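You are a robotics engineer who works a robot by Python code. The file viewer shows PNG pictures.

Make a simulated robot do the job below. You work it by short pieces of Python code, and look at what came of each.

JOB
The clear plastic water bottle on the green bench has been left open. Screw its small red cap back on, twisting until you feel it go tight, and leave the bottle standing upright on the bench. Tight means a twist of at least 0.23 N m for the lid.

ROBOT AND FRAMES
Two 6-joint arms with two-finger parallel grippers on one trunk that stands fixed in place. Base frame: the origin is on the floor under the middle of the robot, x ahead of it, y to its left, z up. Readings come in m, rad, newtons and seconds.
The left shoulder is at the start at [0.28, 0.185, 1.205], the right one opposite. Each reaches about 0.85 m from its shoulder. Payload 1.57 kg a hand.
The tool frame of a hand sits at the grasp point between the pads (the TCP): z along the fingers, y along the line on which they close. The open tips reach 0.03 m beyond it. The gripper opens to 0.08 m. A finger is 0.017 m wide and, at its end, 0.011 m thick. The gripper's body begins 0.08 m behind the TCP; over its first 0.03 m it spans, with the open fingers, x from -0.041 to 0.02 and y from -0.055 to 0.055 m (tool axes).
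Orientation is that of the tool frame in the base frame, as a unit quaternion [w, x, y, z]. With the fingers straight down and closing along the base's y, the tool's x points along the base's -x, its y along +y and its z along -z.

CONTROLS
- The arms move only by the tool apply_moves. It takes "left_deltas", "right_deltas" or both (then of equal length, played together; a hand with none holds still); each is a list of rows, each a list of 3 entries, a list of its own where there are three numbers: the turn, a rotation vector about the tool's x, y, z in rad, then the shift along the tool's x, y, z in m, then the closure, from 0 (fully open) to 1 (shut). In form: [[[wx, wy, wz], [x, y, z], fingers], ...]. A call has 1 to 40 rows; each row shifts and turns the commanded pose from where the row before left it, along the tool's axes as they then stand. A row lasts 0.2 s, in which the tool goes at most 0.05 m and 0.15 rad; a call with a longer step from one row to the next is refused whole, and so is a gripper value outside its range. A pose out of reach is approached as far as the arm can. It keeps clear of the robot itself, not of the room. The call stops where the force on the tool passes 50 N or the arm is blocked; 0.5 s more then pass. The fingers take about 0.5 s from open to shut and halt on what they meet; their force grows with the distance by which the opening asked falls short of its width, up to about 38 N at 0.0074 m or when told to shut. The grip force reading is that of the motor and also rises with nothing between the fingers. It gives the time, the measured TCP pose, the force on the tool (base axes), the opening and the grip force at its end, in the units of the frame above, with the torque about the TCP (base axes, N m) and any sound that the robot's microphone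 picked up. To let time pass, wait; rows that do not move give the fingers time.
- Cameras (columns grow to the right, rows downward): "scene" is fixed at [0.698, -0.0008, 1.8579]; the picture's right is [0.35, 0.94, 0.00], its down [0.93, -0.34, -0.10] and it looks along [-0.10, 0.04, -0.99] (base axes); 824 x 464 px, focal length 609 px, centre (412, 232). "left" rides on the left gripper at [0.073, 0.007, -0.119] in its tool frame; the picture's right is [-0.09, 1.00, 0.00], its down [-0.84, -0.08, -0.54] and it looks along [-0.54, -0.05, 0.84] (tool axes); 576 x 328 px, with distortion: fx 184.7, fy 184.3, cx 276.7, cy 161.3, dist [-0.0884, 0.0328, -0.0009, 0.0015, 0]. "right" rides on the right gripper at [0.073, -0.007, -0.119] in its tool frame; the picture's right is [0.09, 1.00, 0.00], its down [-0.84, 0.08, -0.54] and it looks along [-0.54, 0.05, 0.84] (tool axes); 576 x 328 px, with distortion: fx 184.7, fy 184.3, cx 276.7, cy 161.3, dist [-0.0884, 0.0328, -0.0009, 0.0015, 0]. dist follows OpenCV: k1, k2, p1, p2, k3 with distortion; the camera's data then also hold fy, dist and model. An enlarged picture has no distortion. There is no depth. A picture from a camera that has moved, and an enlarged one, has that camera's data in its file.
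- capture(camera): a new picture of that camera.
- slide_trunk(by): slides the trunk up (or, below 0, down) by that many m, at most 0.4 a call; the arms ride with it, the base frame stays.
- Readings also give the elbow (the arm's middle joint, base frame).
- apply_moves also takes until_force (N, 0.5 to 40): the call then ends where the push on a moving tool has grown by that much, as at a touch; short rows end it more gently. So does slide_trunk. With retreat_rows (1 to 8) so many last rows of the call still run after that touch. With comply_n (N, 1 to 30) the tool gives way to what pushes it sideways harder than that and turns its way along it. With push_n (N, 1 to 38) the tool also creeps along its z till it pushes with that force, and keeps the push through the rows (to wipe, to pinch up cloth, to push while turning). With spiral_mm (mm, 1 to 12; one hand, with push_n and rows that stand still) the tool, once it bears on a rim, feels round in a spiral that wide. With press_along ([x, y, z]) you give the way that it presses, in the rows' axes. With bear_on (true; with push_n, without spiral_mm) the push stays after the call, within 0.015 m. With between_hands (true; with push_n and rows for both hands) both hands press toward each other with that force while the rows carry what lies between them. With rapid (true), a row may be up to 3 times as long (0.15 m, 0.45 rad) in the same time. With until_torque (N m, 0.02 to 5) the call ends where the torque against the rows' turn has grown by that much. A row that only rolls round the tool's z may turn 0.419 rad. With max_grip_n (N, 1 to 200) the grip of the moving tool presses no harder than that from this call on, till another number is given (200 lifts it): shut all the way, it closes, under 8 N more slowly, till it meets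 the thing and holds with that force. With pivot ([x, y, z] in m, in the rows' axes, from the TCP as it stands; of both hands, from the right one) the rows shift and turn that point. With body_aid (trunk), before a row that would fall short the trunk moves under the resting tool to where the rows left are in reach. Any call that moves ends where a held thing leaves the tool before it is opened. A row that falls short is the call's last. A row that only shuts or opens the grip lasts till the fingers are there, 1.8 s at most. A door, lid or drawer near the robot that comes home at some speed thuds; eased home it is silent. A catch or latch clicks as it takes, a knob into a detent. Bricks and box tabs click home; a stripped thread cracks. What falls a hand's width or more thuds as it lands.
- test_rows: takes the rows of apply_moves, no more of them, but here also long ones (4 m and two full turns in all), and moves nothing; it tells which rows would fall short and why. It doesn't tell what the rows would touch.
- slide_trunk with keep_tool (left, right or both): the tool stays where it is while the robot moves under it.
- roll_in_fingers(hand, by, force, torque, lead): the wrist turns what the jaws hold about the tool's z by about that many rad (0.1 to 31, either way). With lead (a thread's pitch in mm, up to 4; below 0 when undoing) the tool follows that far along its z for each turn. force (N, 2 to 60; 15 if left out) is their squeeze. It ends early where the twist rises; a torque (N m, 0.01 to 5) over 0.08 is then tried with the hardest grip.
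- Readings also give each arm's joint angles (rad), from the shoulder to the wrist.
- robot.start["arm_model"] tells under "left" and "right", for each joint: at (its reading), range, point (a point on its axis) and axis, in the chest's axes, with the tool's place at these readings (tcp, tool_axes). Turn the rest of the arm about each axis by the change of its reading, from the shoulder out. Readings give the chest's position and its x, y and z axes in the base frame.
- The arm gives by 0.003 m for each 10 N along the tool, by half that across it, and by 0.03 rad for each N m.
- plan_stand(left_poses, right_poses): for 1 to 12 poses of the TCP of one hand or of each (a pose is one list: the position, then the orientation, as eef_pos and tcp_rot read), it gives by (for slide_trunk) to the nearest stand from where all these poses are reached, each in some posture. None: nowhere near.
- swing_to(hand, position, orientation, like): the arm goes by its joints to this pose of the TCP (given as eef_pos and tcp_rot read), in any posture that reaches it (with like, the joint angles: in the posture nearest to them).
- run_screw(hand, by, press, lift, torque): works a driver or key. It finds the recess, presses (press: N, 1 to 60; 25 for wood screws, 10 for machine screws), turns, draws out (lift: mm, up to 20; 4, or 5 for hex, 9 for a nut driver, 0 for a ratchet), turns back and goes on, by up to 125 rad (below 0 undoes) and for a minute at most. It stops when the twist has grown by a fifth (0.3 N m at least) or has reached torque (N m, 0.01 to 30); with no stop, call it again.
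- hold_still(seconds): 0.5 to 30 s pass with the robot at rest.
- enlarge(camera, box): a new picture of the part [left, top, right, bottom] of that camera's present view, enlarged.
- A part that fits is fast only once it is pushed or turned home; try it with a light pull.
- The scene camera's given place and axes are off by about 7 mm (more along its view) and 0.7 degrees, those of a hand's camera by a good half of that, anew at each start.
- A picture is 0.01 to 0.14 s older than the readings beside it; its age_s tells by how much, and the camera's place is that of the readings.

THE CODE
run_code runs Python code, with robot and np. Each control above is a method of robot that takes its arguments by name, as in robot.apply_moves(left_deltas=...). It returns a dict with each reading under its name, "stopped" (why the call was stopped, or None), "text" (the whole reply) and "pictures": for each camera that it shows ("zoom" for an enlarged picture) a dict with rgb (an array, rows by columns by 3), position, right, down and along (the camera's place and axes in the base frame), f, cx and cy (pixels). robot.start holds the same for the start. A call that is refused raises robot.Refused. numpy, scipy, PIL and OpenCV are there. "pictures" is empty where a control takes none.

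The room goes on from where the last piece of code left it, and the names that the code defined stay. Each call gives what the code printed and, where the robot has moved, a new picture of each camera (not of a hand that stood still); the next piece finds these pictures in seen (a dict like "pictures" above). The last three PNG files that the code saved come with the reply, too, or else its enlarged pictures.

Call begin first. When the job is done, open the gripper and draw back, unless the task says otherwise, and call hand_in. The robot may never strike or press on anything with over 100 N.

Request:
begin()

```text
The code runs in /workdir/runs/start0.
time_s: 0.0
left_eef_pos: [0.5583, 0.2425, 1.2444]
left_tcp_rot: [0.0, 0.001, 1.0, 0.0]
left_contact_force: [0.4, 0.9, -0.2]
left_moment: [-0.02, 0.04, 0.0]
left_grip_width: 0.08
left_gripper_force: 0.0
left_joint angles: [0.206, -0.113, 0.0, 2.03, 0.0, 1.225, -0.206]
left_elbow: [0.2784, 0.1859, 1.5337]
right_eef_pos: [0.5469, -0.2424, 1.2384]
right_tcp_rot: [0.0, 0.0, 1.0, 0.0]
right_contact_force: [-0.6, 1.1, -0.6]
right_moment: [0.02, 0.0, -0.02]
right_grip_width: 0.0802
right_gripper_force: 0.1
right_joint angles: [0.215, -0.145, 0.0, 2.082, 0.0, 1.204, -0.215]
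right_elbow: [0.2682, -0.1829, 1.5337]
trunk travel left (down, up): [-0.8, 0.19]
chest position: [0.281, -0.0, 1.2039]
chest axes: [[1.0, 0.0, -0.0001], [0.0, 1.0, 0.0], [0.0001, 0.0, 1.0]]
at 0 s; pictures: scene, right, left
```

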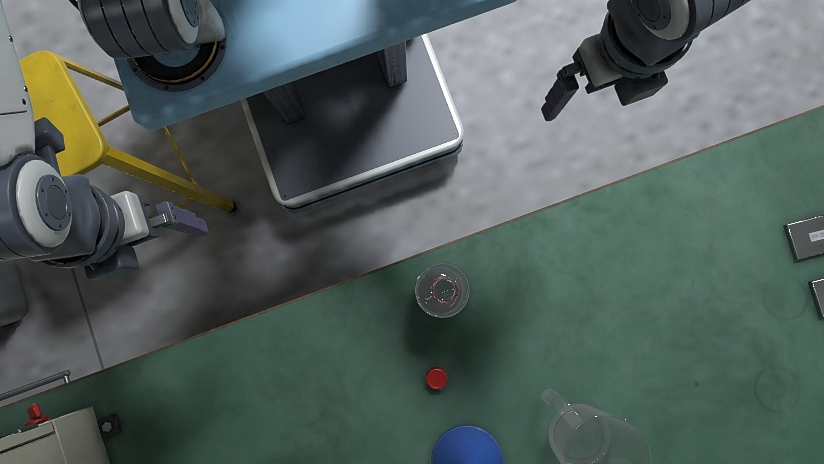

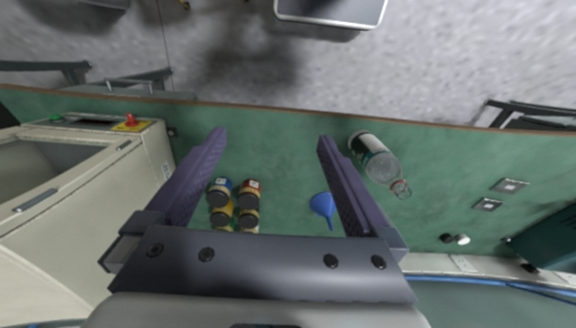

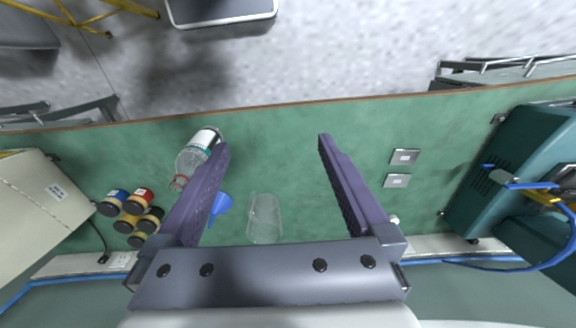

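```python
from PIL import Image
S=robot.start
print(S.keys())
for k,p in S['pictures'].items():
    print(k,{a:b for a,b in p.items() if a!='rgb'})
print(S['arm_model'])
r=robot.enlarge(camera='scene',box=[380,240,520,400]); z1=r['pictures']['zoom']
print({a:b for a,b in z1.items() if a!='rgb'}, z1['rgb'].shape)
r=robot.enlarge(camera='right',box=[330,110,450,220]); z2=r['pictures']['zoom']
r=robot.enlarge(camera='left',box=[140,110,260,220]); z3=r['pictures']['zoom']
```

```text
dict_keys(['stopped', 'text', 'time_s', 'left_eef_pos', 'left_tcp_rot', 'left_contact_force', 'left_moment', 'left_grip_width', 'left_gripper_force', 'left_joint angles', 'left_elbow', 'right_eef_pos', 'right_tcp_rot', 'right_contact_force', 'right_moment', 'right_grip_width', 'right_gripper_force', 'right_joint angles', 'right_elbow', 'trunk travel left (down, up)', 'chest position', 'chest axes', 'pictures', 'arm_model'])
scene {'position': array([ 6.9800e-01, -8.0000e-04,  1.8579e+00]), 'right': array([0.3461, 0.9382, 0.    ]), 'down': array([ 0.933 , -0.3442, -0.105 ]), 'along': array([-0.0985,  0.0363, -0.9945]), 'f': 608.7, 'cx': 412.0, 'cy': 232.0, 'age_s': 0.046}
right {'position': array([ 0.4732, -0.25  ,  1.3589]), 'right': array([-9.160e-02,  9.958e-01,  1.000e-04]), 'down': array([0.8366, 0.0769, 0.5424]), 'along': array([ 0.5401,  0.0497, -0.8402]), 'f': 184.7, 'cx': 276.7, 'cy': 161.3, 'fy': 184.3, 'dist': array([-0.0884,  0.0328, -0.0009,  0.0015,  0.    ]), 'model': 'radial', 'age_s': 0.027}
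left {'position': array([0.4858, 0.2481, 1.3644]), 'right': array([9.120e-02, 9.959e-01, 6.000e-04]), 'down': array([ 0.8367, -0.0769,  0.5422]), 'along': array([ 0.54  , -0.0489, -0.8402]), 'f': 184.7, 'cx': 276.7, 'cy': 161.3, 'fy': 184.3, 'dist': array([-0.0884,  0.0328, -0.0009,  0.0015,  0.    ]), 'model': 'radial', 'age_s': 0.025}
{'left': {'at': [0.20525, -0.11257, 0.0, 2.02929, -0.00017, 1.22487, -0.20508], 'range': [[-1.95477, 1.95477], [-0.31416, 2.70526], [0.0, 0.0], [0.03491, 2.56563], [-2.86234, 2.86234], [-2.00713, 2.00713], [-3.00197, 3.00197]], 'point': [[-0.0001, 0.185, -0.0999], [-0.0001, 0.185, 0.0001], [-0.0109, 0.1827, 0.0981], [-0.0017, 0.1847, 0.3306], [0.0959, 0.205, 0.3324], [0.2784, 0.243, 0.2652], [0.2785, 0.243, 0.1952]], 'axis': [[-0.0001, 0.0, 1.0], [-0.2037, 0.979, 0.0], [0.0, 0.0, 0.0], [-0.2037, 0.979, 0.0], [-0.9211, -0.1917, 0.3389], [-0.2037, 0.979, 0.0001], [-0.0001, -0.0001, 1.0]], 'slides': [False, False, False, False, False, False, False], 'tcp': [0.2785, 0.243, 0.0402], 'tool_axes': [[-1.0, 0.0, -0.0001], [0.0, 1.0, 0.0001], [0.0001, 0.0001, -1.0]]}, 'right': {'at': [0.2145, -0.14416, 0.0, 2.08183, 0.0, 1.20375, -0.21433], 'range': [[-1.95477, 1.95477], [-0.31416, 2.70526], [0.0, 0.0], [0.03491, 2.56563], [-2.86234, 2.86234], [-2.00713, 2.00713], [-3.00197, 3.00197]], 'point': [[-0.0001, -0.185, -0.0999], [-0.0001, -0.185, 0.0001], [-0.0139, -0.182, 0.0977], [-0.0119, -0.1824, 0.3304], [0.0856, -0.2037, 0.3301], [0.2663, -0.243, 0.259], [0.2663, -0.243, 0.189]], 'axis': [[0.0001, 0.0, -1.0], [0.2128, 0.9771, 0.0], [0.0, 0.0, 0.0], [0.2128, 0.9771, 0.0], [0.9121, -0.1986, -0.3588], [0.2128, 0.9771, 0.0], [0.0001, -0.0001, -1.0]], 'slides': [False, False, False, False, False, False, False], 'tcp': [0.2663, -0.243, 0.034], 'tool_axes':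 [[-1.0, 0.0, -0.0001], [0.0, 1.0, -0.0001], [0.0001, -0.0001, -1.0]]}}
{'position': array([ 6.9800e-01, -8.0000e-04,  1.8579e+00]), 'right': array([0.3461, 0.9382, 0.    ]), 'down': array([ 0.933 , -0.3442, -0.105 ]), 'along': array([-0.0985,  0.0363, -0.9945]), 'f': 1765.3, 'cx': 301.8, 'cy': -23.2, 'age_s': 0.046} (464, 824, 3)
at 0 s; pictures: 002_zoom.png, 003_zoom.png, 004_zoom.png
```

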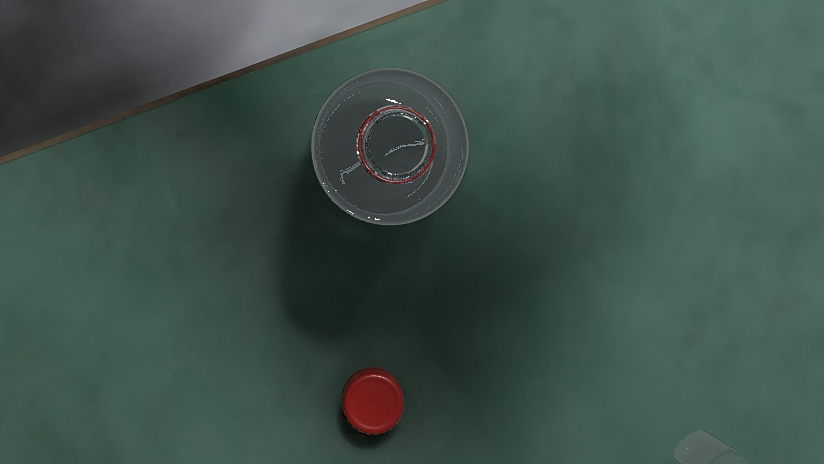

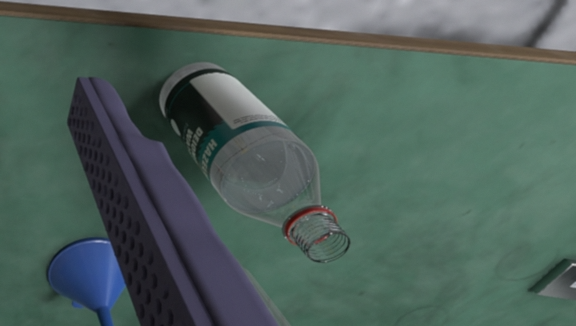

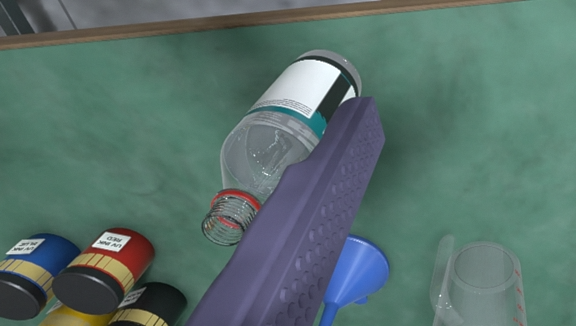

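```python
import cv2
from scipy.spatial.transform import Rotation as Rot
np.set_printoptions(precision=4,suppress=True)
def ray(p,u,v):
    fy=p.get('fy',p['f'])
    if 'dist' in p and p['dist'] is not None:
        K=np.array([[p['f'],0,p['cx']],[0,fy,p['cy']],[0,0,1.]])
        x,y=cv2.undistortPointsIter(np.array([[[u,v]]],float),K,np.array(p['dist'],float),None,None,(3,100,1e-9))[0,0] if hasattr(cv2,'undistortPointsIter') else cv2.undistortPoints(np.array([[[u,v]]],float),K,np.array(p['dist'],float))[0,0]
    else:
        x,y=(u-p['cx'])/p['f'],(v-p['cy'])/fy
    d=x*np.array(p['right'])+y*np.array(p['down'])+np.array(p['along'])
    return np.array(p['position'],float),d/np.linalg.norm(d)
def proj(p,X):
    X=np.atleast_2d(X)-np.array(p['position'])
    c=np.stack([X@np.array(p['right']),X@np.array(p['down']),X@np.array(p['along'])],1)
    K=np.array([[p['f'],0,p['cx']],[0,p.get('fy',p['f']),p['cy']],[0,0,1.]])
    d=np.array(p['dist'],float) if p.get('dist') is not None else np.zeros(5)
    return cv2.projectPoints(c,np.zeros(3),np.zeros(3),K,d)[0][:,0]
def tri(rs):
    A=np.zeros((3,3));b=np.zeros(3)
    for o,d in rs:
        M=np.eye(3)-np.outer(d,d);A+=M;b+=M@o
    X=np.linalg.solve(A,b)
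    return X,[np.linalg.norm(np.cross(X-o,d)) for o,d in rs]
def onz(r,z):
    o,d=r;return o+d*(z-o[2])/d[2]
for z in (z1,z2,z3): print({a:b for a,b in z.items() if a!='rgb'})
print('mouth',tri([ray(z1,397,143),ray(z2,327,245),ray(z3,222,229)]))
print('ring',tri([ray(z1,396,145),ray(z2,310,225),ray(z3,235,208)]))
P=S['pictures']
print('funnel rim',tri([ray(z2,93,272),ray(z3,348,270)]))
print('bench thing',tri([ray(P['scene'],808,238),ray(P['left'],404,157),ray(P['right'],509,186)]))
for z in (0.8,0.85,0.9,0.95): print(z,onz(ray(z1,373,402),z), onz(ray(z1,390,146),z), onz(ray(z2,198,95),z),onz(ray(z3,323,80),z))
```

```text
{'position': array([ 0.698 , -0.0008,  1.8579]), 'right': array([0.3461, 0.9382, 0.    ]), 'down': array([ 0.933 , -0.3442, -0.105 ]), 'along': array([-0.0985,  0.0363, -0.9945]), 'f': 1765.3, 'cx': 301.8, 'cy': -23.2, 'age_s': 0.046}
{'position': array([ 0.4732, -0.25  ,  1.3589]), 'right': array([-0.0916,  0.9958,  0.0001]), 'down': array([0.8366, 0.0769, 0.5424]), 'along': array([ 0.5401,  0.0497, -0.8402]), 'f': 516.8, 'cx': -43.3, 'cy': 151.5, 'age_s': 0.027}
{'position': array([0.4858, 0.2481, 1.3644]), 'right': array([0.0912, 0.9959, 0.0006]), 'down': array([ 0.8367, -0.0769,  0.5422]), 'along': array([ 0.54  , -0.0489, -0.8402]), 'f': 520.0, 'cx': 514.2, 'cy': 151.6, 'age_s': 0.025}
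mouth (array([0.7021, 0.0341, 1.0934]), [np.float64(0.006846255680253614), np.float64(0.0046653083231837315), np.float64(0.005537774980493293)])
ring (array([0.702 , 0.0341, 1.0721]), [np.float64(0.007600533879906235), np.float64(0.004444409328078461), np.float64(0.005943465695117721)])
funnel rim (array([ 0.9716, -0.0196,  0.8632]), [np.float64(0.003232407642567245), np.float64(0.0032324076425674824)])
bench thing (array([0.829 , 0.6413, 0.8632]), [np.float64(0.0046564132117264245), np.float64(0.003287432905978548), np.float64(0.006637929772234722)])
0.8 [ 0.8434 -0.0099  0.8   ] [0.7067 0.052  0.8   ] [0.7254 0.0646 0.8   ] [ 0.7271 -0.0014  0.8   ]
0.85 [ 0.8366 -0.0095  0.85  ] [0.7062 0.0496 0.85  ] [0.7028 0.0364 0.85  ] [0.7057 0.0207 0.85  ]
0.9 [ 0.8297 -0.009   0.9   ] [0.7058 0.0471 0.9   ] [0.6803 0.0083 0.9   ] [0.6844 0.0428 0.9   ]
0.95 [ 0.8228 -0.0086  0.95  ] [0.7054 0.0446 0.95  ] [ 0.6577 -0.0199  0.95  ] [0.663  0.0649 0.95  ]
at 0 s; pictures: none, as the robot has not moved
```

```python
state=dict(S)
def upd(r):
    for k,v in r.items():
        if k not in('pictures','text'): state[k]=v
    return r
def q2R(q): return Rot.from_quat([q[1],q[2],q[3],q[0]]).as_matrix()
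def R2q(R):
    q=Rot.from_matrix(R).as_quat(); return [float(q[3]),float(q[0]),float(q[1]),float(q[2])]
def pose(h): return np.array(state[h+'_eef_pos'],float),q2R(state[h+'_tcp_rot'])
grip={'left':0.0,'right':0.0}
def rows_to(h,p,R,step=0.03,rstep=0.12,g=None,start=None,nmin=1):
    p0,R0=start if start is not None else pose(h)
    p=np.array(p,float)
    rv=Rot.from_matrix(R0.T@R).as_rotvec()
    n=max(nmin,int(np.ceil(np.linalg.norm(p-p0)/step)),int(np.ceil(np.linalg.norm(rv)/rstep)))
    rows=[];Rc=R0.copy();dR=Rot.from_rotvec(rv/n).as_matrix()
    for i in range(n):
        rows.append([(rv/n).tolist(),(Rc.T@((p-p0)/n)).tolist(),float(grip[h] if g is None else g)]);Rc=Rc@dR
    return rows
def show(h):
    p,R=pose(h)
    print(h,'p',p,'z',R[:,2],'x',R[:,0],'F',state[h+'_contact_force'],'M',state[h+'_moment'],'w',state[h+'_grip_width'],'gf',state[h+'_gripper_force'],'q',state[h+'_joint angles'],'stopped',state['stopped'])
def go(h,p,R,step=0.03,rstep=0.12,g=None,**kw):
    if g is not None: grip[h]=g
    rows=rows_to(h,p,R,step,rstep)
    r=None
    for i in range(0,len(rows),40):
        r=upd(robot.apply_moves(**{h+'_deltas':rows[i:i+40]},**kw))
        if r['stopped']: break
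    show(h);return r
def Rdown(yaw):  # yaw about base z from the start orientation
    return Rot.from_euler('z',yaw,degrees=True).as_matrix()@np.diag([-1.,1,-1])
def Rside(a,pitch=0,up=True):
    a=np.radians(a);pt=np.radians(pitch)
    z=np.array([np.cos(a)*np.cos(pt),np.sin(a)*np.cos(pt),-np.sin(pt)])
    x=np.array([0,0,1.])-z*z[2];x/=np.linalg.norm(x)
    if not up:x=-x
    return np.stack([x,np.cross(z,x),z],1)
from scipy.optimize import least_squares
def fk(h,q,chest=None):
    m=S['arm_model'][h];chest=np.array(state['chest position']) if chest is None else np.array(chest)
    R=np.eye(3);t=np.zeros(3);pts=[]
    for i in range(7):
        pt=np.array(m['point'][i]);ax=np.array(m['axis'][i]);pts.append(R@pt+t+chest)
        if np.linalg.norm(ax)<.5: continue
        Ri=Rot.from_rotvec(ax/np.linalg.norm(ax)*(q[i]-m['at'][i])).as_matrix()
        t=t+R@(pt-Ri@pt);R=R@Ri
    return R@np.array(m['tcp'])+t+chest,R@np.array(m['tool_axes']).T,np.array(pts)
def ik(h,p,R,q0,chest=None):
    m=S['arm_model'][h];idx=[0,1,3,4,5,6];lo=np.array([m['range'][i][0] for i in idx]);hi=np.array([m['range'][i][1] for i in idx])
    def full(x): q=np.zeros(7);q[idx]=x;return q
    def f(x):
        a,b,_=fk(h,full(x),chest);return np.r_[a-p,0.2*Rot.from_matrix(R.T@b).as_rotvec()]
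    s=least_squares(f,np.clip(np.array(q0)[idx],lo+1e-4,hi-1e-4),bounds=(lo,hi))
    return full(s.x),np.linalg.norm(s.fun)
B=np.array([0.702,0.034,0.97])
rng=np.random.default_rng(0)
for a in (-45,-60,-75,-90):
  for up in (True,False):
    sols=[]
    for k in range(8):
        q,e=ik('left',B,Rside(a,0,up),np.array(S['left_joint angles'])+rng.normal(size=7)*1.2)
        if e<1e-3 and not any(np.allclose(q,s,atol=.02) for s in sols): sols.append(q)
    print(a,up,[s.round(2).tolist() for s in sols])
for yaw in (0,45,90,135):
    q,e=ik('right',np.array([0.835,-0.01,0.875]),Rdown(yaw),S['right_joint angles']);print(yaw,q,e);
print(fk('right',q)[2])
```

```text
-45 True [[0.03, 1.3, 0.0, 2.18, 2.3, 1.8, -0.25]]
-45 False [[0.03, 1.3, 0.0, 2.18, -0.85, -1.8, -0.25]]
-60 True [[0.14, 1.28, 0.0, 2.03, 1.95, 1.63, -0.16]]
-60 False [[0.14, 1.28, 0.0, 2.03, 1.95, 1.63, 2.99], [0.14, 1.28, 0.0, 2.03, -1.19, -1.63, -0.16]]
-75 True [[0.18, 1.29, 0.0, 1.82, 1.65, 1.57, 0.03]]
-75 False [[0.18, 1.29, 0.0, 1.82, -1.49, -1.57, 0.03]]
-90 True [[0.17, 1.34, 0.0, 1.58, 1.4, 1.61, 0.22], [0.17, 1.34, 0.0, 1.58, -1.74, -1.61, -2.92]]
-90 False [[0.17, 1.34, 0.0, 1.58, 1.4, 1.61, -2.92]]
0 [-0.3058  1.3298  0.      0.8905  0.0002  0.9212  0.3059] 1.5304197267235893e-08
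45 [-0.3058  1.3298  0.      0.8904  0.0002  0.9213 -0.4795] 5.584630976479219e-13
90 [-0.3058  1.3298  0.      0.8905  0.0002  0.9213 -1.2649] 4.329460218346588e-13
135 [-0.3058  1.3297  0.      0.8906  0.0002  0.9212 -2.0503] 3.4519215796963008e-12
[[ 0.2809 -0.185   1.104 ]
 [ 0.2809 -0.185   1.204 ]
 [ 0.3722 -0.1562  1.2275]
 [ 0.5933 -0.0863  1.248 ]
 [ 0.6846 -0.0575  1.2199]
 [ 0.835  -0.01    1.1   ]
 [ 0.835  -0.01    1.03  ]]
at 0 s; pictures: none, as the robot has not moved
```

```python
RL=Rside(-75)
pl=np.array([0.702,0.034,1.06])-0.17*RL[:,2]
rows=rows_to('left',pl,RL)
print(len(rows));print(robot.test_rows(left_deltas=rows)['text'])
# own check of the joints on the way
p0,R0=pose('left');q=np.array(state['left_joint angles']);rv=Rot.from_matrix(R0.T@RL).as_rotvec()
for t in np.linspace(0,1,9):
    q,e=ik('left',p0+(pl-p0)*t,R0@Rot.from_rotvec(rv*t).as_matrix(),q);print(round(t,2),q.round(2),round(e,4),fk('left',q)[2][5])
```

```text
19
every row is in reach
0.0 [ 0.2  -0.12  0.    2.03 -0.    1.23 -0.21] 0.0 [0.5582 0.2425 1.4694]
0.12 [ 0.29  0.05  0.    1.96  0.15  1.31 -0.16] 0.0 [0.5971 0.2784 1.4409]
0.25 [ 0.36  0.2   0.    1.9   0.29  1.39 -0.11] 0.0 [0.6271 0.3163 1.402 ]
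0.38 [ 0.43  0.36  0.    1.86  0.43  1.45 -0.06] 0.0 [0.6467 0.3528 1.3539]
0.5 [0.49 0.5  0.   1.83 0.58 1.5  0.  ] 0.0 [0.6555 0.3845 1.2986]
0.62 [0.54 0.65 0.   1.83 0.72 1.54 0.06] 0.0 [0.6537 0.4086 1.2386]
0.75 [0.58 0.78 0.   1.84 0.88 1.58 0.11] 0.0 [0.6425 0.4227 1.1768]
0.88 [0.61 0.92 0.   1.86 1.04 1.6  0.15] 0.0 [0.6237 0.4252 1.1163]
1.0 [0.63 1.04 0.   1.9  1.21 1.64 0.18] 0.0 [0.5997 0.4155 1.0601]
at 0 s; pictures: scene
```

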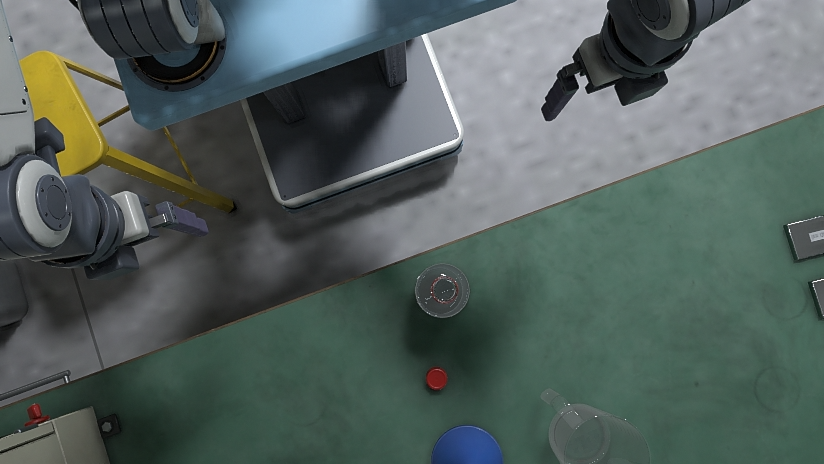

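```python
r=go('left',pl,RL); print('target',pl)
L1=r['pictures']['left']; print({a:b for a,b in L1.items() if a!='rgb'})
print(proj(L1,[[0.702,0.034,1.093],[0.702,0.034,0.855],[0.835,-0.01,0.86]]))
zL1=robot.enlarge(camera='left',box=[200,50,360,230])['pictures']['zoom']
```

```text
left p [0.6598 0.1995 1.0598] z [ 0.2541 -0.9672 -0.002 ] x [ 0.0003 -0.002   1.    ] F [0.7, -0.7, -0.4] M [-0.01, 0.03, -0.01] w 0.08 gf 0.1 q [0.625, 1.047, 0.0, 1.887, 1.213, 1.642, 0.194] stopped None
target [0.658  0.1982 1.06  ]
Traceback (most recent call last):
  File "code5", line 3, in <module>
    L1=r['pictures']['left']; print({a:b for a,b in L1.items() if a!='rgb'})
       ~~~~~~~~~~~~~^^^^^^^^
KeyError: 'left'
at 4 s; pictures: scene, left
```

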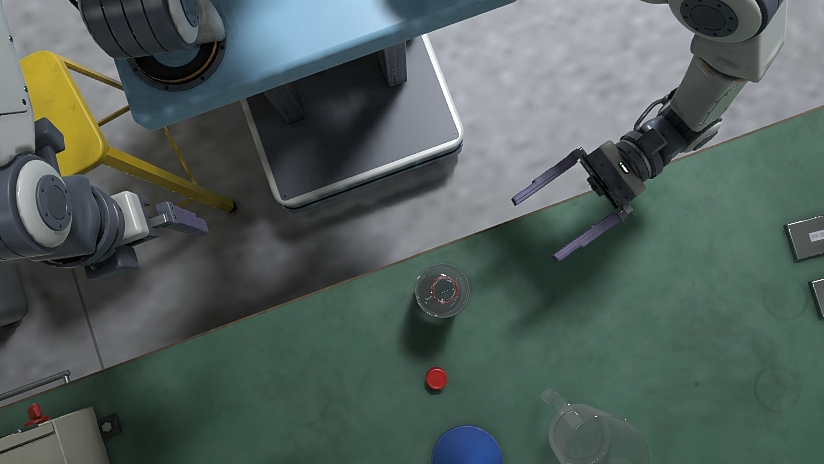

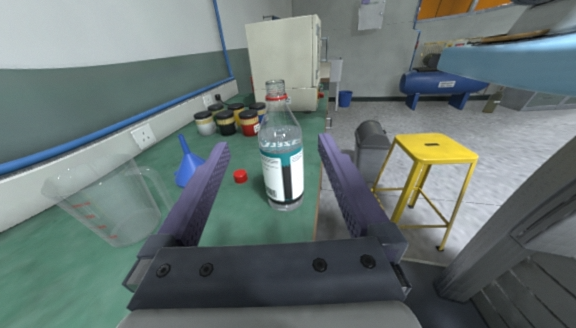

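```python
L1=seen['left']; print({a:b for a,b in L1.items() if a!='rgb'})
print(proj(L1,[[0.702,0.034,1.093],[0.702,0.034,0.855],[0.835,-0.01,0.86]]))
def zoom(cam,box): return robot.enlarge(camera=cam,box=[int(round(b)) for b in box])['pictures']['zoom']
zL1=zoom('left',[230,70,330,220]); zL2=zoom('left',[240,70,320,130]); zL3=zoom('left',[215,155,275,195])
for z in (zL1,zL2,zL3): print({a:b for a,b in z.items() if a!='rgb'})
```

```text
{'position': array([0.6223, 0.3129, 1.1342]), 'right': array([-0.9625, -0.2553, -0.0919]), 'down': array([-0.0651,  0.5459, -0.8353]), 'along': array([ 0.2633, -0.798 , -0.5421]), 'f': 184.7, 'cx': 276.7, 'cy': 161.3, 'fy': 184.3, 'dist': array([-0.0884,  0.0328, -0.0009,  0.0015,  0.    ]), 'model': 'radial', 'age_s': 0.03}
[[275.5831  77.4041]
 [286.1013 196.5297]
 [238.1294 176.7261]]
{'position': array([0.6223, 0.3129, 1.1342]), 'right': array([-0.9625, -0.2553, -0.0919]), 'down': array([-0.0651,  0.5459, -0.8353]), 'along': array([ 0.2633, -0.798 , -0.5421]), 'f': 392.5, 'cx': 280.9, 'cy': 199.3, 'age_s': 0.03}
{'position': array([0.6223, 0.3129, 1.1342]), 'right': array([-0.9625, -0.2553, -0.0919]), 'down': array([-0.0651,  0.5459, -0.8353]), 'along': array([ 0.2633, -0.798 , -0.5421]), 'f': 969.7, 'cx': 270.7, 'cy': 491.4, 'age_s': 0.03}
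{'position': array([0.6223, 0.3129, 1.1342]), 'right': array([-0.9625, -0.2553, -0.0919]), 'down': array([-0.0651,  0.5459, -0.8353]), 'along': array([ 0.2633, -0.798 , -0.5421]), 'f': 1485.6, 'cx': 546.3, 'cy': 50.9, 'age_s': 0.03}
at 4 s; pictures: 009_zoom.png, 010_zoom.png, 011_zoom.png
```

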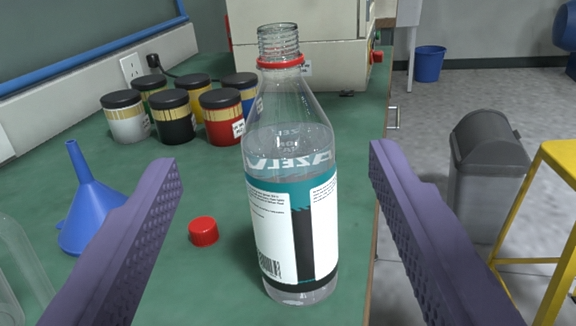

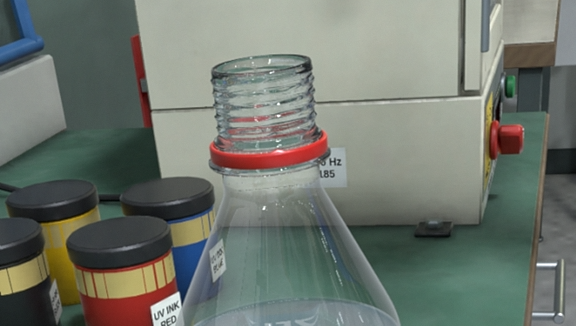

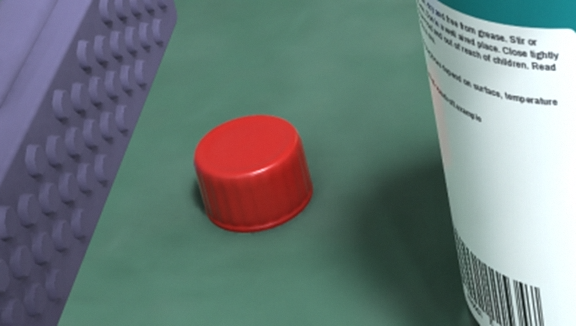

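```python
m=tri([ray(z1,397,143),ray(z2,327,245),ray(z3,222,229),ray(zL2,261,67)]);print('mouth',m)
print('mouth hands only',tri([ray(z2,327,245),ray(z3,222,229),ray(zL2,261,67)]))
print('mouth left only',tri([ray(z3,222,229),ray(zL2,261,67)]))
c=tri([ray(z1,373,402),ray(zL3,247,146)]);print('cap top',c)
def axis_meas(p,u,v,C):
    o,d=ray(p,u,v);t=((C[:2]-o[:2])@d[:2])/(d[:2]@d[:2]);X=o+t*d
    return X[2], float(d[0]*(X[1]-C[1])-d[1]*(X[0]-C[0]))/np.linalg.norm(d[:2])
C=m[0]
for nm,p,pts in [('mouth',zL2,[(211,72),(311,62)]),('thread',zL2,[(212,104),(315,95)]),('ring',zL2,[(209,150),(328,140)]),('body',zL1,[(241,150),(335,140),(246,190),(338,180),(255,250),(339,240),(262,280),(339,272)])]:
    print(nm,[np.round(axis_meas(p,u,v,C),4) for u,v in pts])
print('cap',[np.round(axis_meas(zL3,u,v,c[0]),4) for u,v in [(194,160),(300,135),(205,208),(313,185)]])
for z in (0.845,0.85,0.855,0.86):print(z,onz(ray(zL1,302,306),z),onz(ray(zL3,255,232),z))
```

```text
mouth (array([0.703 , 0.0345, 1.0902]), [np.float64(0.006427664658341864), np.float64(0.00270858367643272), np.float64(0.007825686490156272), np.float64(0.0032660616458802414)])
mouth hands only (array([0.7031, 0.03  , 1.0898]), [np.float64(0.003450244295187285), np.float64(0.004929876164652684), np.float64(0.0038148860802435505)])
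mouth left only (array([0.7088, 0.021 , 1.0855]), [np.float64(0.0016638121805857165), np.float64(0.0016638121805856926)])
cap top (array([ 0.8313, -0.0105,  0.8713]), [np.float64(0.0026309786176306076), np.float64(0.002630978617630867)])
mouth [array([1.0871, 0.0143]), array([ 1.087 , -0.0135])]
thread [array([1.0788, 0.0151]), array([ 1.0783, -0.014 ])]
ring [array([1.0664, 0.0175]), array([ 1.0659, -0.0169])]
body [array([1.0003, 0.0381]), array([ 1.0012, -0.0376]), array([0.963 , 0.0393]), array([ 0.9646, -0.0394]), array([0.8968, 0.0402]), array([ 0.9   , -0.0395]), array([0.8572, 0.0382]), array([ 0.8595, -0.0391])]
cap [array([0.871 , 0.0137]), array([ 0.8705, -0.019 ]), array([0.8525, 0.0144]), array([ 0.8507, -0.0195])]
0.845 [0.6947 0.0651 0.845 ] [ 0.8275 -0.0019  0.845 ]
0.85 [0.6935 0.0694 0.85  ] [0.8239 0.0035 0.85  ]
0.855 [0.6922 0.0737 0.855 ] [0.8204 0.0089 0.855 ]
0.86 [0.691  0.0779 0.86  ] [0.8169 0.0144 0.86  ]
at 4 s; pictures: none, as the robot has not moved
```

```python
B=np.array([0.704,0.031,0.975])
r=go('left',B-0.09*RL[:,2],RL); print('target',B-0.09*RL[:,2])
L2=robot.capture(camera='left')['pictures']['left']
zs=zoom('scene',[400,215,560,335]); zL=zoom('left',[190,10,360,200])
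print({a:b for a,b in zs.items() if a!='rgb'});print({a:b for a,b in zL.items() if a!='rgb'})
```

```text
left p [0.6816 0.1182 0.9754] z [ 0.2618 -0.9651  0.0003] x [-0.002  -0.0003  1.    ] F [-1.3, 0.2, -0.4] M [-0.01, 0.01, -0.03] w 0.08 gf 0.1 q [0.414, 1.285, 0.0, 1.815, 1.424, 1.578, 0.038] stopped None
target [0.6807 0.1179 0.975 ]
{'position': array([ 0.698 , -0.0008,  1.8579]), 'right': array([0.3461, 0.9382, 0.    ]), 'down': array([ 0.933 , -0.3442, -0.105 ]), 'along': array([-0.0985,  0.0363, -0.9945]), 'f': 2353.8, 'cx': 149.1, 'cy': 65.7, 'age_s': 0.041}
{'position': array([0.6438, 0.2291, 1.0489]), 'right': array([-0.9608, -0.2612, -0.0936]), 'down': array([-0.0662,  0.543 , -0.8371]), 'along': array([ 0.2695, -0.7981, -0.539 ]), 'f': 301.1, 'cx': 291.7, 'cy': 261.5, 'age_s': 0.021}
at 6 s; pictures: scene, left, 014_zoom.png, 015_zoom.png
```

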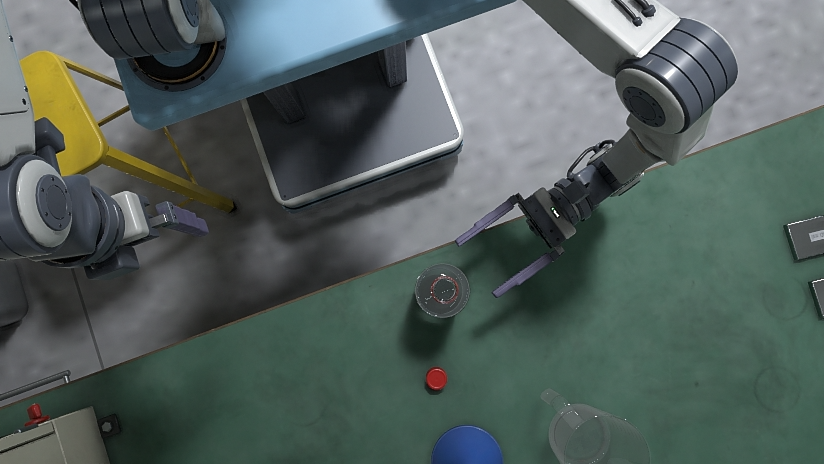

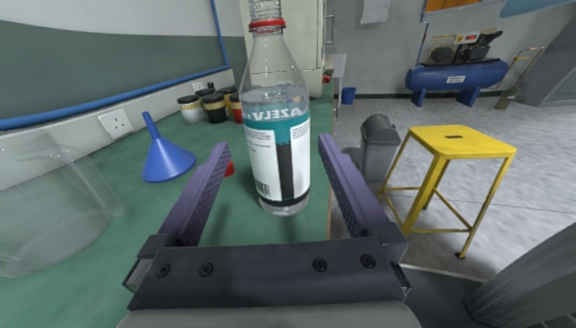

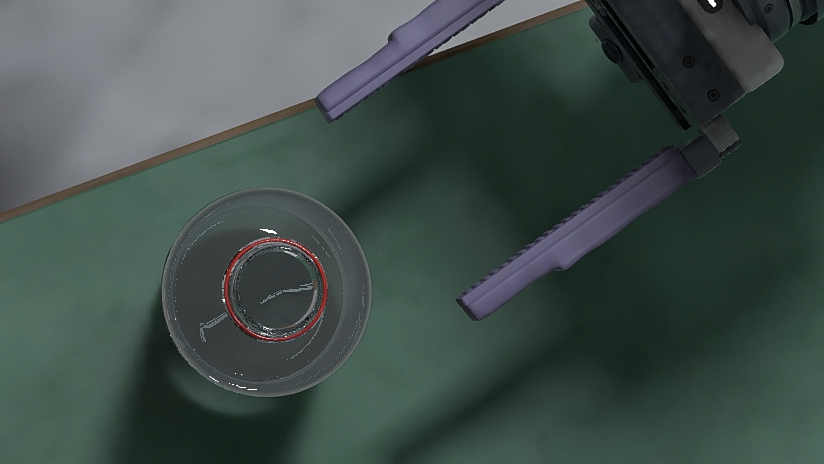

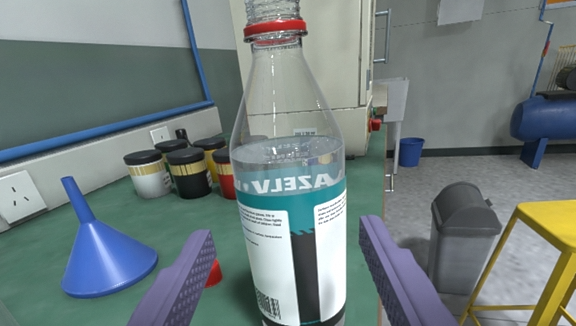

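```python
p,R=pose('left')
a=onz(ray(zs,330,123),0.9835);b=onz(ray(zs,457,299),0.9835)
print('tips',a,b,np.linalg.norm(a-b),'mid',(a+b)/2,'model',p+0.03*R[:,2])
off=(p+0.03*R[:,2])-(a+b)/2;off[2]=0;print('scene offset',off)
e=[onz(ray(zs,u,v),0.99) for u,v in [(163,292),(371,292),(267,188),(267,396)]]
cb=np.mean(e,0);print(cb,[np.linalg.norm(x-cb) for x in e])
cb2=cb+off;print('bottle',cb2,'in tool',R.T@(cb2-p))
print('mouth',onz(ray(zs,276,289),1.07)+off)
for u,v in [(232,140),(343,135),(237,200),(346,190),(247,260),(346,255)]: print(np.round(axis_meas(zL,u,v,cb2),4))
```

```text
tips [0.6549 0.0869 0.9835] [0.7322 0.1079 0.9835] 0.08008211686286512 mid [0.6935 0.0974 0.9835] model [0.6895 0.0892 0.9754]
scene offset [-0.0041 -0.0082  0.    ]
[0.7053 0.0426 0.99  ] [np.float64(0.03817243412607447), np.float64(0.038171508861589064), np.float64(0.03808698959193241), np.float64(0.03791150576924604)]
bottle [0.7012 0.0344 0.99  ] in tool [0.0146 0.0029 0.086 ]
mouth [0.7007 0.0336 1.07  ]
[1.0152 0.0363]
[ 1.0112 -0.0329]
[0.9773 0.0406]
[ 0.9761 -0.0348]
[0.9295 0.0421]
[ 0.9242 -0.035 ]
at 6 s; pictures: none, as the robot has not moved
```

```python
B=np.array([0.7012,0.0344,0.972])
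r=go('left',B-0.06*RL[:,2],RL,step=0.01,until_force=4); print('target',B-0.06*RL[:,2])
zs=zoom('scene',[400,245,520,330]); zL=zoom('left',[190,90,360,200])
```

```text
left p [0.6852 0.0911 0.9733] z [ 0.2675 -0.9636 -0.0017] x [-0.0017 -0.0023  1.    ] F [0.6, -0.6, 0.3] M [-0.03, 0.0, -0.01] w 0.08 gf 0.1 q [0.344, 1.283, 0.0, 1.838, 1.494, 1.571, 0.019] stopped None
target [0.6857 0.0924 0.972 ]
at 7 s; pictures: scene, left, 018_zoom.png, 019_zoom.png
```

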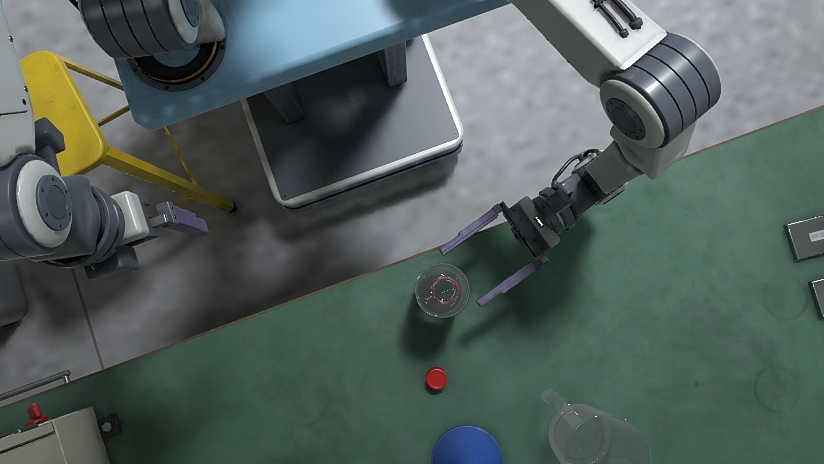

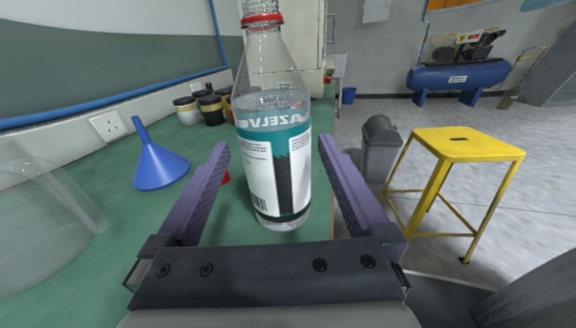

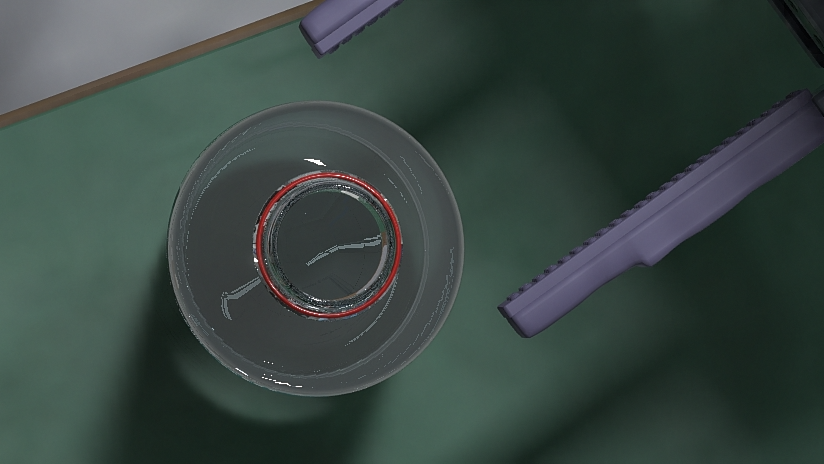

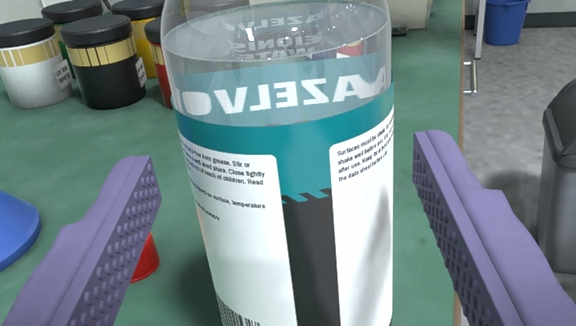

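```python
p,R=pose('left');print(R.T@(B-p))
r=upd(robot.apply_moves(left_deltas=[[[0,0,0],[0,0,0.005],0.0]]*6,until_force=3));show('left');print(pose('left')[1].T@(B-pose('left')[0]))
zs=zoom('scene',[390,245,510,335])
```

```text
[-0.0012 -0.0002  0.0589]
left p [0.6915 0.0625 0.9733] z [ 0.2618 -0.9651 -0.002 ] x [ 0.0003 -0.002   1.    ] F [0.0, 1.3, 0.2] M [0.0, -0.02, 0.0] w 0.08 gf 0.0 q [0.26, 1.283, 0.0, 1.845, 1.576, 1.569, 0.012] stopped None
[-0.0012 -0.002   0.0297]
at 9 s; pictures: scene, left, 022_zoom.png
```

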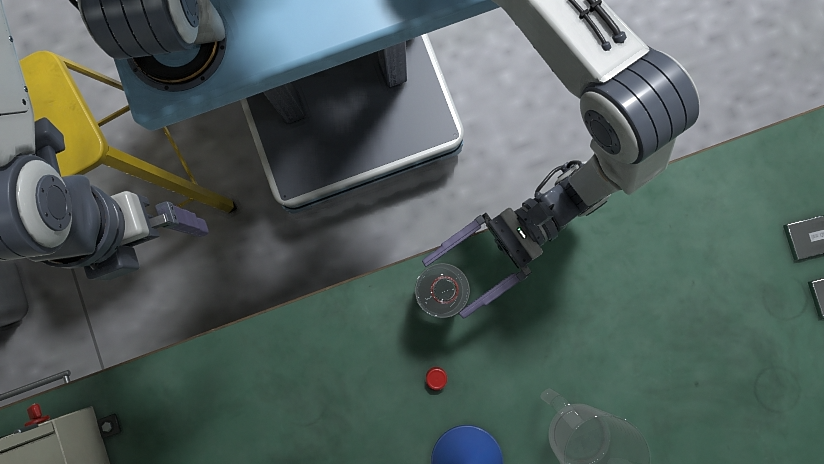

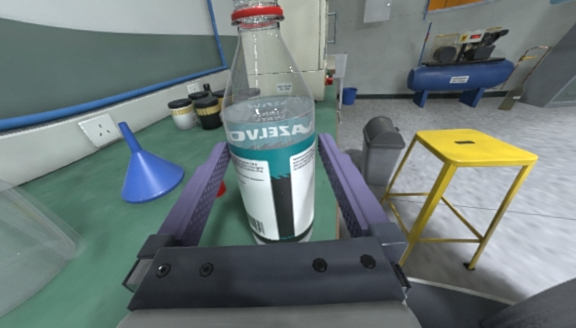

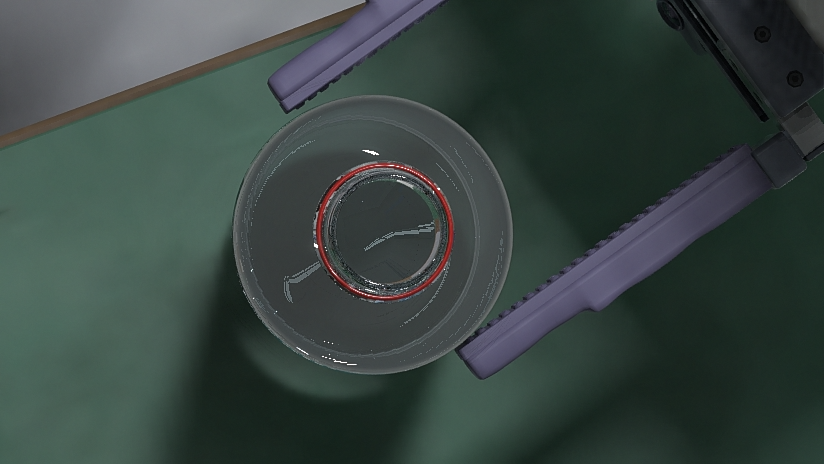

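```python
r=upd(robot.apply_moves(left_deltas=[[[0,0,0],[0,-0.0016,0.0],0.0]]+[[[0,0,0],[0,0,0.005],0.0]]*5,until_force=3));show('left');print(pose('left')[1].T@(B-pose('left')[0]))
zs=zoom('scene',[390,245,510,335])
```

```text
left p [0.6993 0.0393 0.9727] z [ 0.2626 -0.9649 -0.0009] x [-0.0009 -0.0011  1.    ] F [0.7, 0.0, 0.7] M [0.0, -0.01, -0.01] w 0.08 gf 0.1 q [0.194, 1.286, 0.0, 1.833, 1.644, 1.567, 0.021] stopped None
[-0.0007 -0.0005  0.0052]
at 11 s; pictures: scene, left, 025_zoom.png
```

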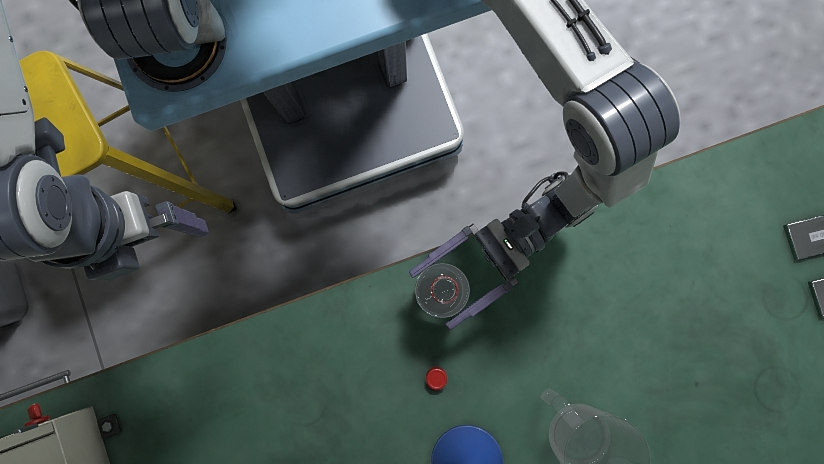

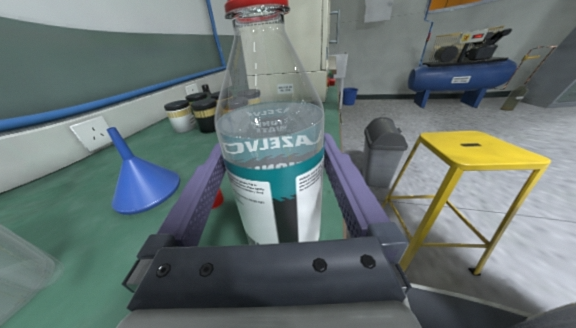

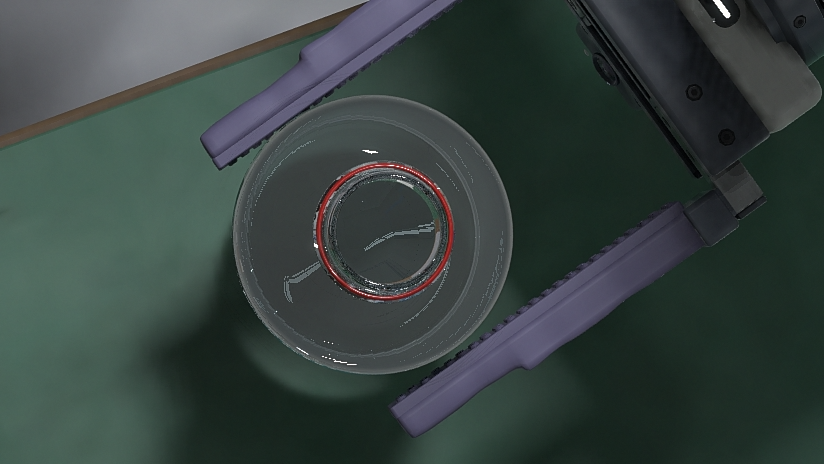

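```python
r=upd(robot.apply_moves(left_deltas=[[[0,0,0],[0,0,0.003],0.0]],until_force=3))
grip['left']=1.0
r=upd(robot.apply_moves(left_deltas=[[[0,0,0],[0,0,0],1.0]]*4,max_grip_n=12));print(r['text'])
zs=zoom('scene',[390,245,510,335])
```

```text
time_s: 12.9
left_eef_pos: [0.7007, 0.0359, 0.9718]
left_tcp_rot: [0.432, 0.562, -0.429, 0.56]
left_contact_force: [-0.8, -1.2, 1.7]
left_mean force: [-1.32, -0.61, 0.88]
left_moment: [0.02, 0.03, -0.05]
left_grip_width: 0.0726
left_gripper_force: 11.8
left_joint angles: [0.185, 1.286, 0.0, 1.829, 1.651, 1.569, 0.028]
left_elbow: [0.5996, 0.2452, 1.262]
right_eef_pos: [0.5469, -0.2425, 1.2383]
right_tcp_rot: [0.0, 0.0, 1.0, 0.0]
right_contact_force: [-0.2, 0.7, -0.5]
right_mean force: [0.13, 0.17, 0.08]
right_moment: [-0.02, -0.01, -0.01]
right_grip_width: 0.0802
right_gripper_force: 0.0
right_joint angles: [0.215, -0.143, 0.0, 2.082, 0.0, 1.203, -0.215]
right_elbow: [0.2682, -0.1829, 1.5337]
left joints allow a turn about the tool's z of: [2.967, -2.967]
trunk travel left (down, up): [-0.8, 0.19]
chest position: [0.2809, -0.0001, 1.2039]
chest axes: [[1.0, -0.0001, 0.0], [0.0001, 1.0, 0.0], [0.0, 0.0, 1.0]]
at 13 s; pictures: scene, left, 029_zoom.png
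```

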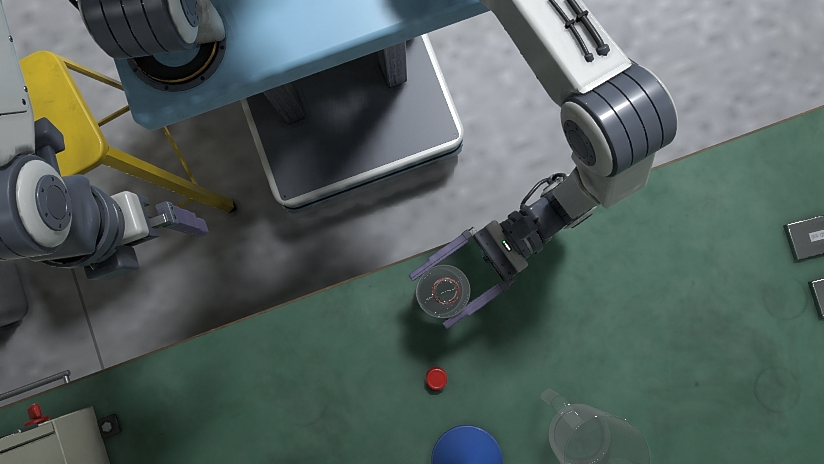

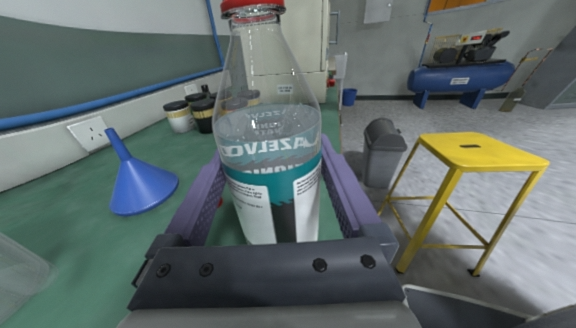

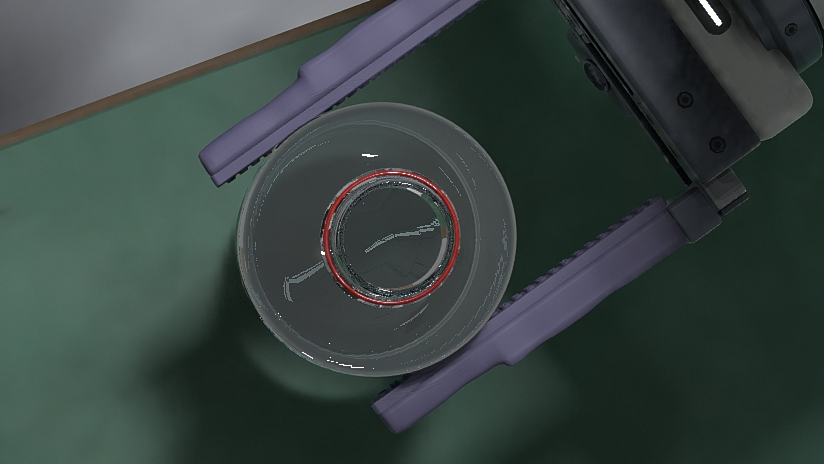

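```python
r=upd(robot.apply_moves(left_deltas=[[[0,0,0],[0,0.0013,0],1.0]]+[[[0,0,0],[0,0,0],1.0]]*3));show('left');print(r['left_mean force'])
zs=zoom('scene',[390,245,510,335])
```

```text
left p [0.701  0.0347 0.9729] z [ 0.2618 -0.9651  0.0003] x [-0.002  -0.0003  1.    ] F [0.7, -0.5, 1.0] M [0.08, -0.08, 0.01] w 0.0719 gf 11.1 q [0.185, 1.286, 0.0, 1.833, 1.651, 1.569, 0.021] stopped None
[0.14, -0.71, 0.26]
at 14 s; pictures: scene, left, 032_zoom.png
```

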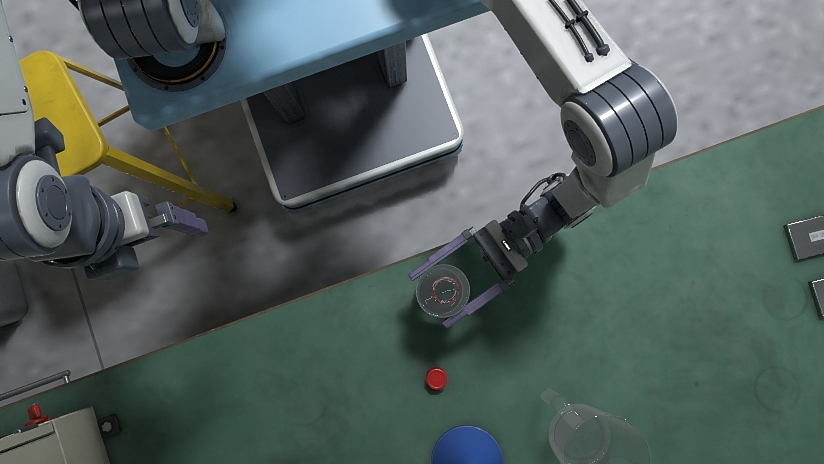

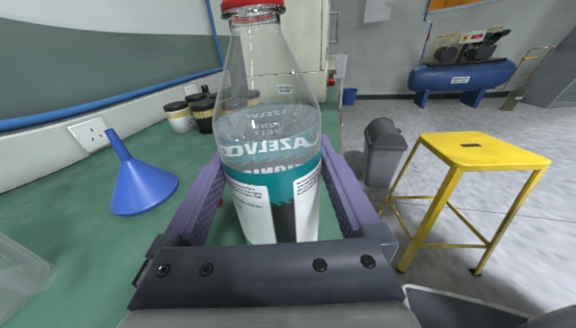

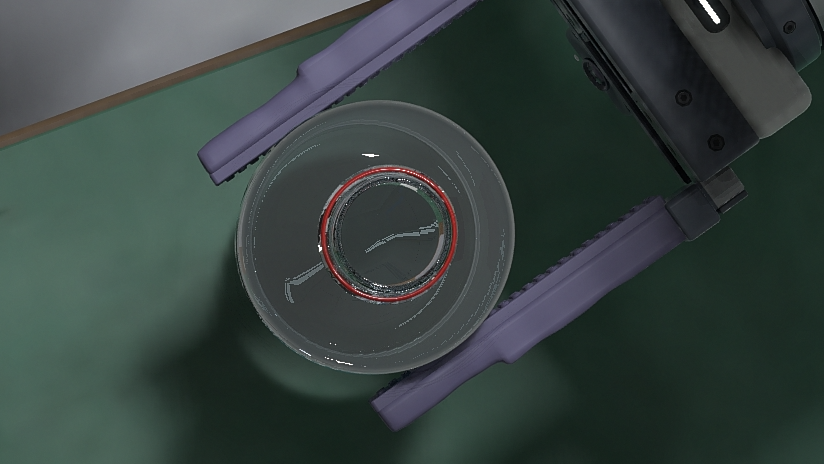

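```python
r=upd(robot.apply_moves(left_deltas=[[[0,0,0],[0,0.0007,0],1.0]]+[[[0,0,0],[0,0,0],1.0]]*3));show('left');print(r['left_mean force'])
zs=zoom('scene',[390,245,510,335])
N=np.array([0.7012,0.034,1.088])
r=go('right',[N[0],N[1],1.20],Rdown(0))
r=go('right',[N[0],N[1],1.145],Rdown(0),step=0.015,until_force=4)
c=robot.capture(camera='right')['pictures']['right'];u,v=proj(c,N)[0];print(u,v)
za=zoom('right',[u-48,v-27,u+48,v+27])
```

```text
left p [0.7008 0.0346 0.9729] z [ 0.2598 -0.9657  0.0005] x [-0.004  -0.0005  1.    ] F [2.3, -0.8, 0.6] M [0.06, -0.2, -0.01] w 0.0719 gf 11.0 q [0.185, 1.286, 0.0, 1.833, 1.649, 1.569, 0.019] stopped None
[1.8, -0.62, 0.68]
right p [0.7005 0.0322 1.2014] z [-0.002 -0.002 -1.   ] x [-1.     0.     0.002] F [-0.9, 0.3, -0.6] M [0.03, -0.03, -0.01] w 0.0802 gf 0.1 q [-0.48, 0.489, 0.0, 1.384, -0.002, 1.271, 0.482] stopped None
right p [0.6998 0.0353 1.144 ] z [ 0.  0. -1.] x [-1.  0.  0.] F [1.2, 0.2, 0.3] M [0.0, -0.01, -0.03] w 0.0802 gf 0.0 q [-0.483, 0.536, 0.0, 1.506, 0.0, 1.1, 0.483] stopped None
275.27229006804833 130.19189807472452
at 20 s; pictures: scene, right, left, 035_zoom.png, 039_zoom.png
```

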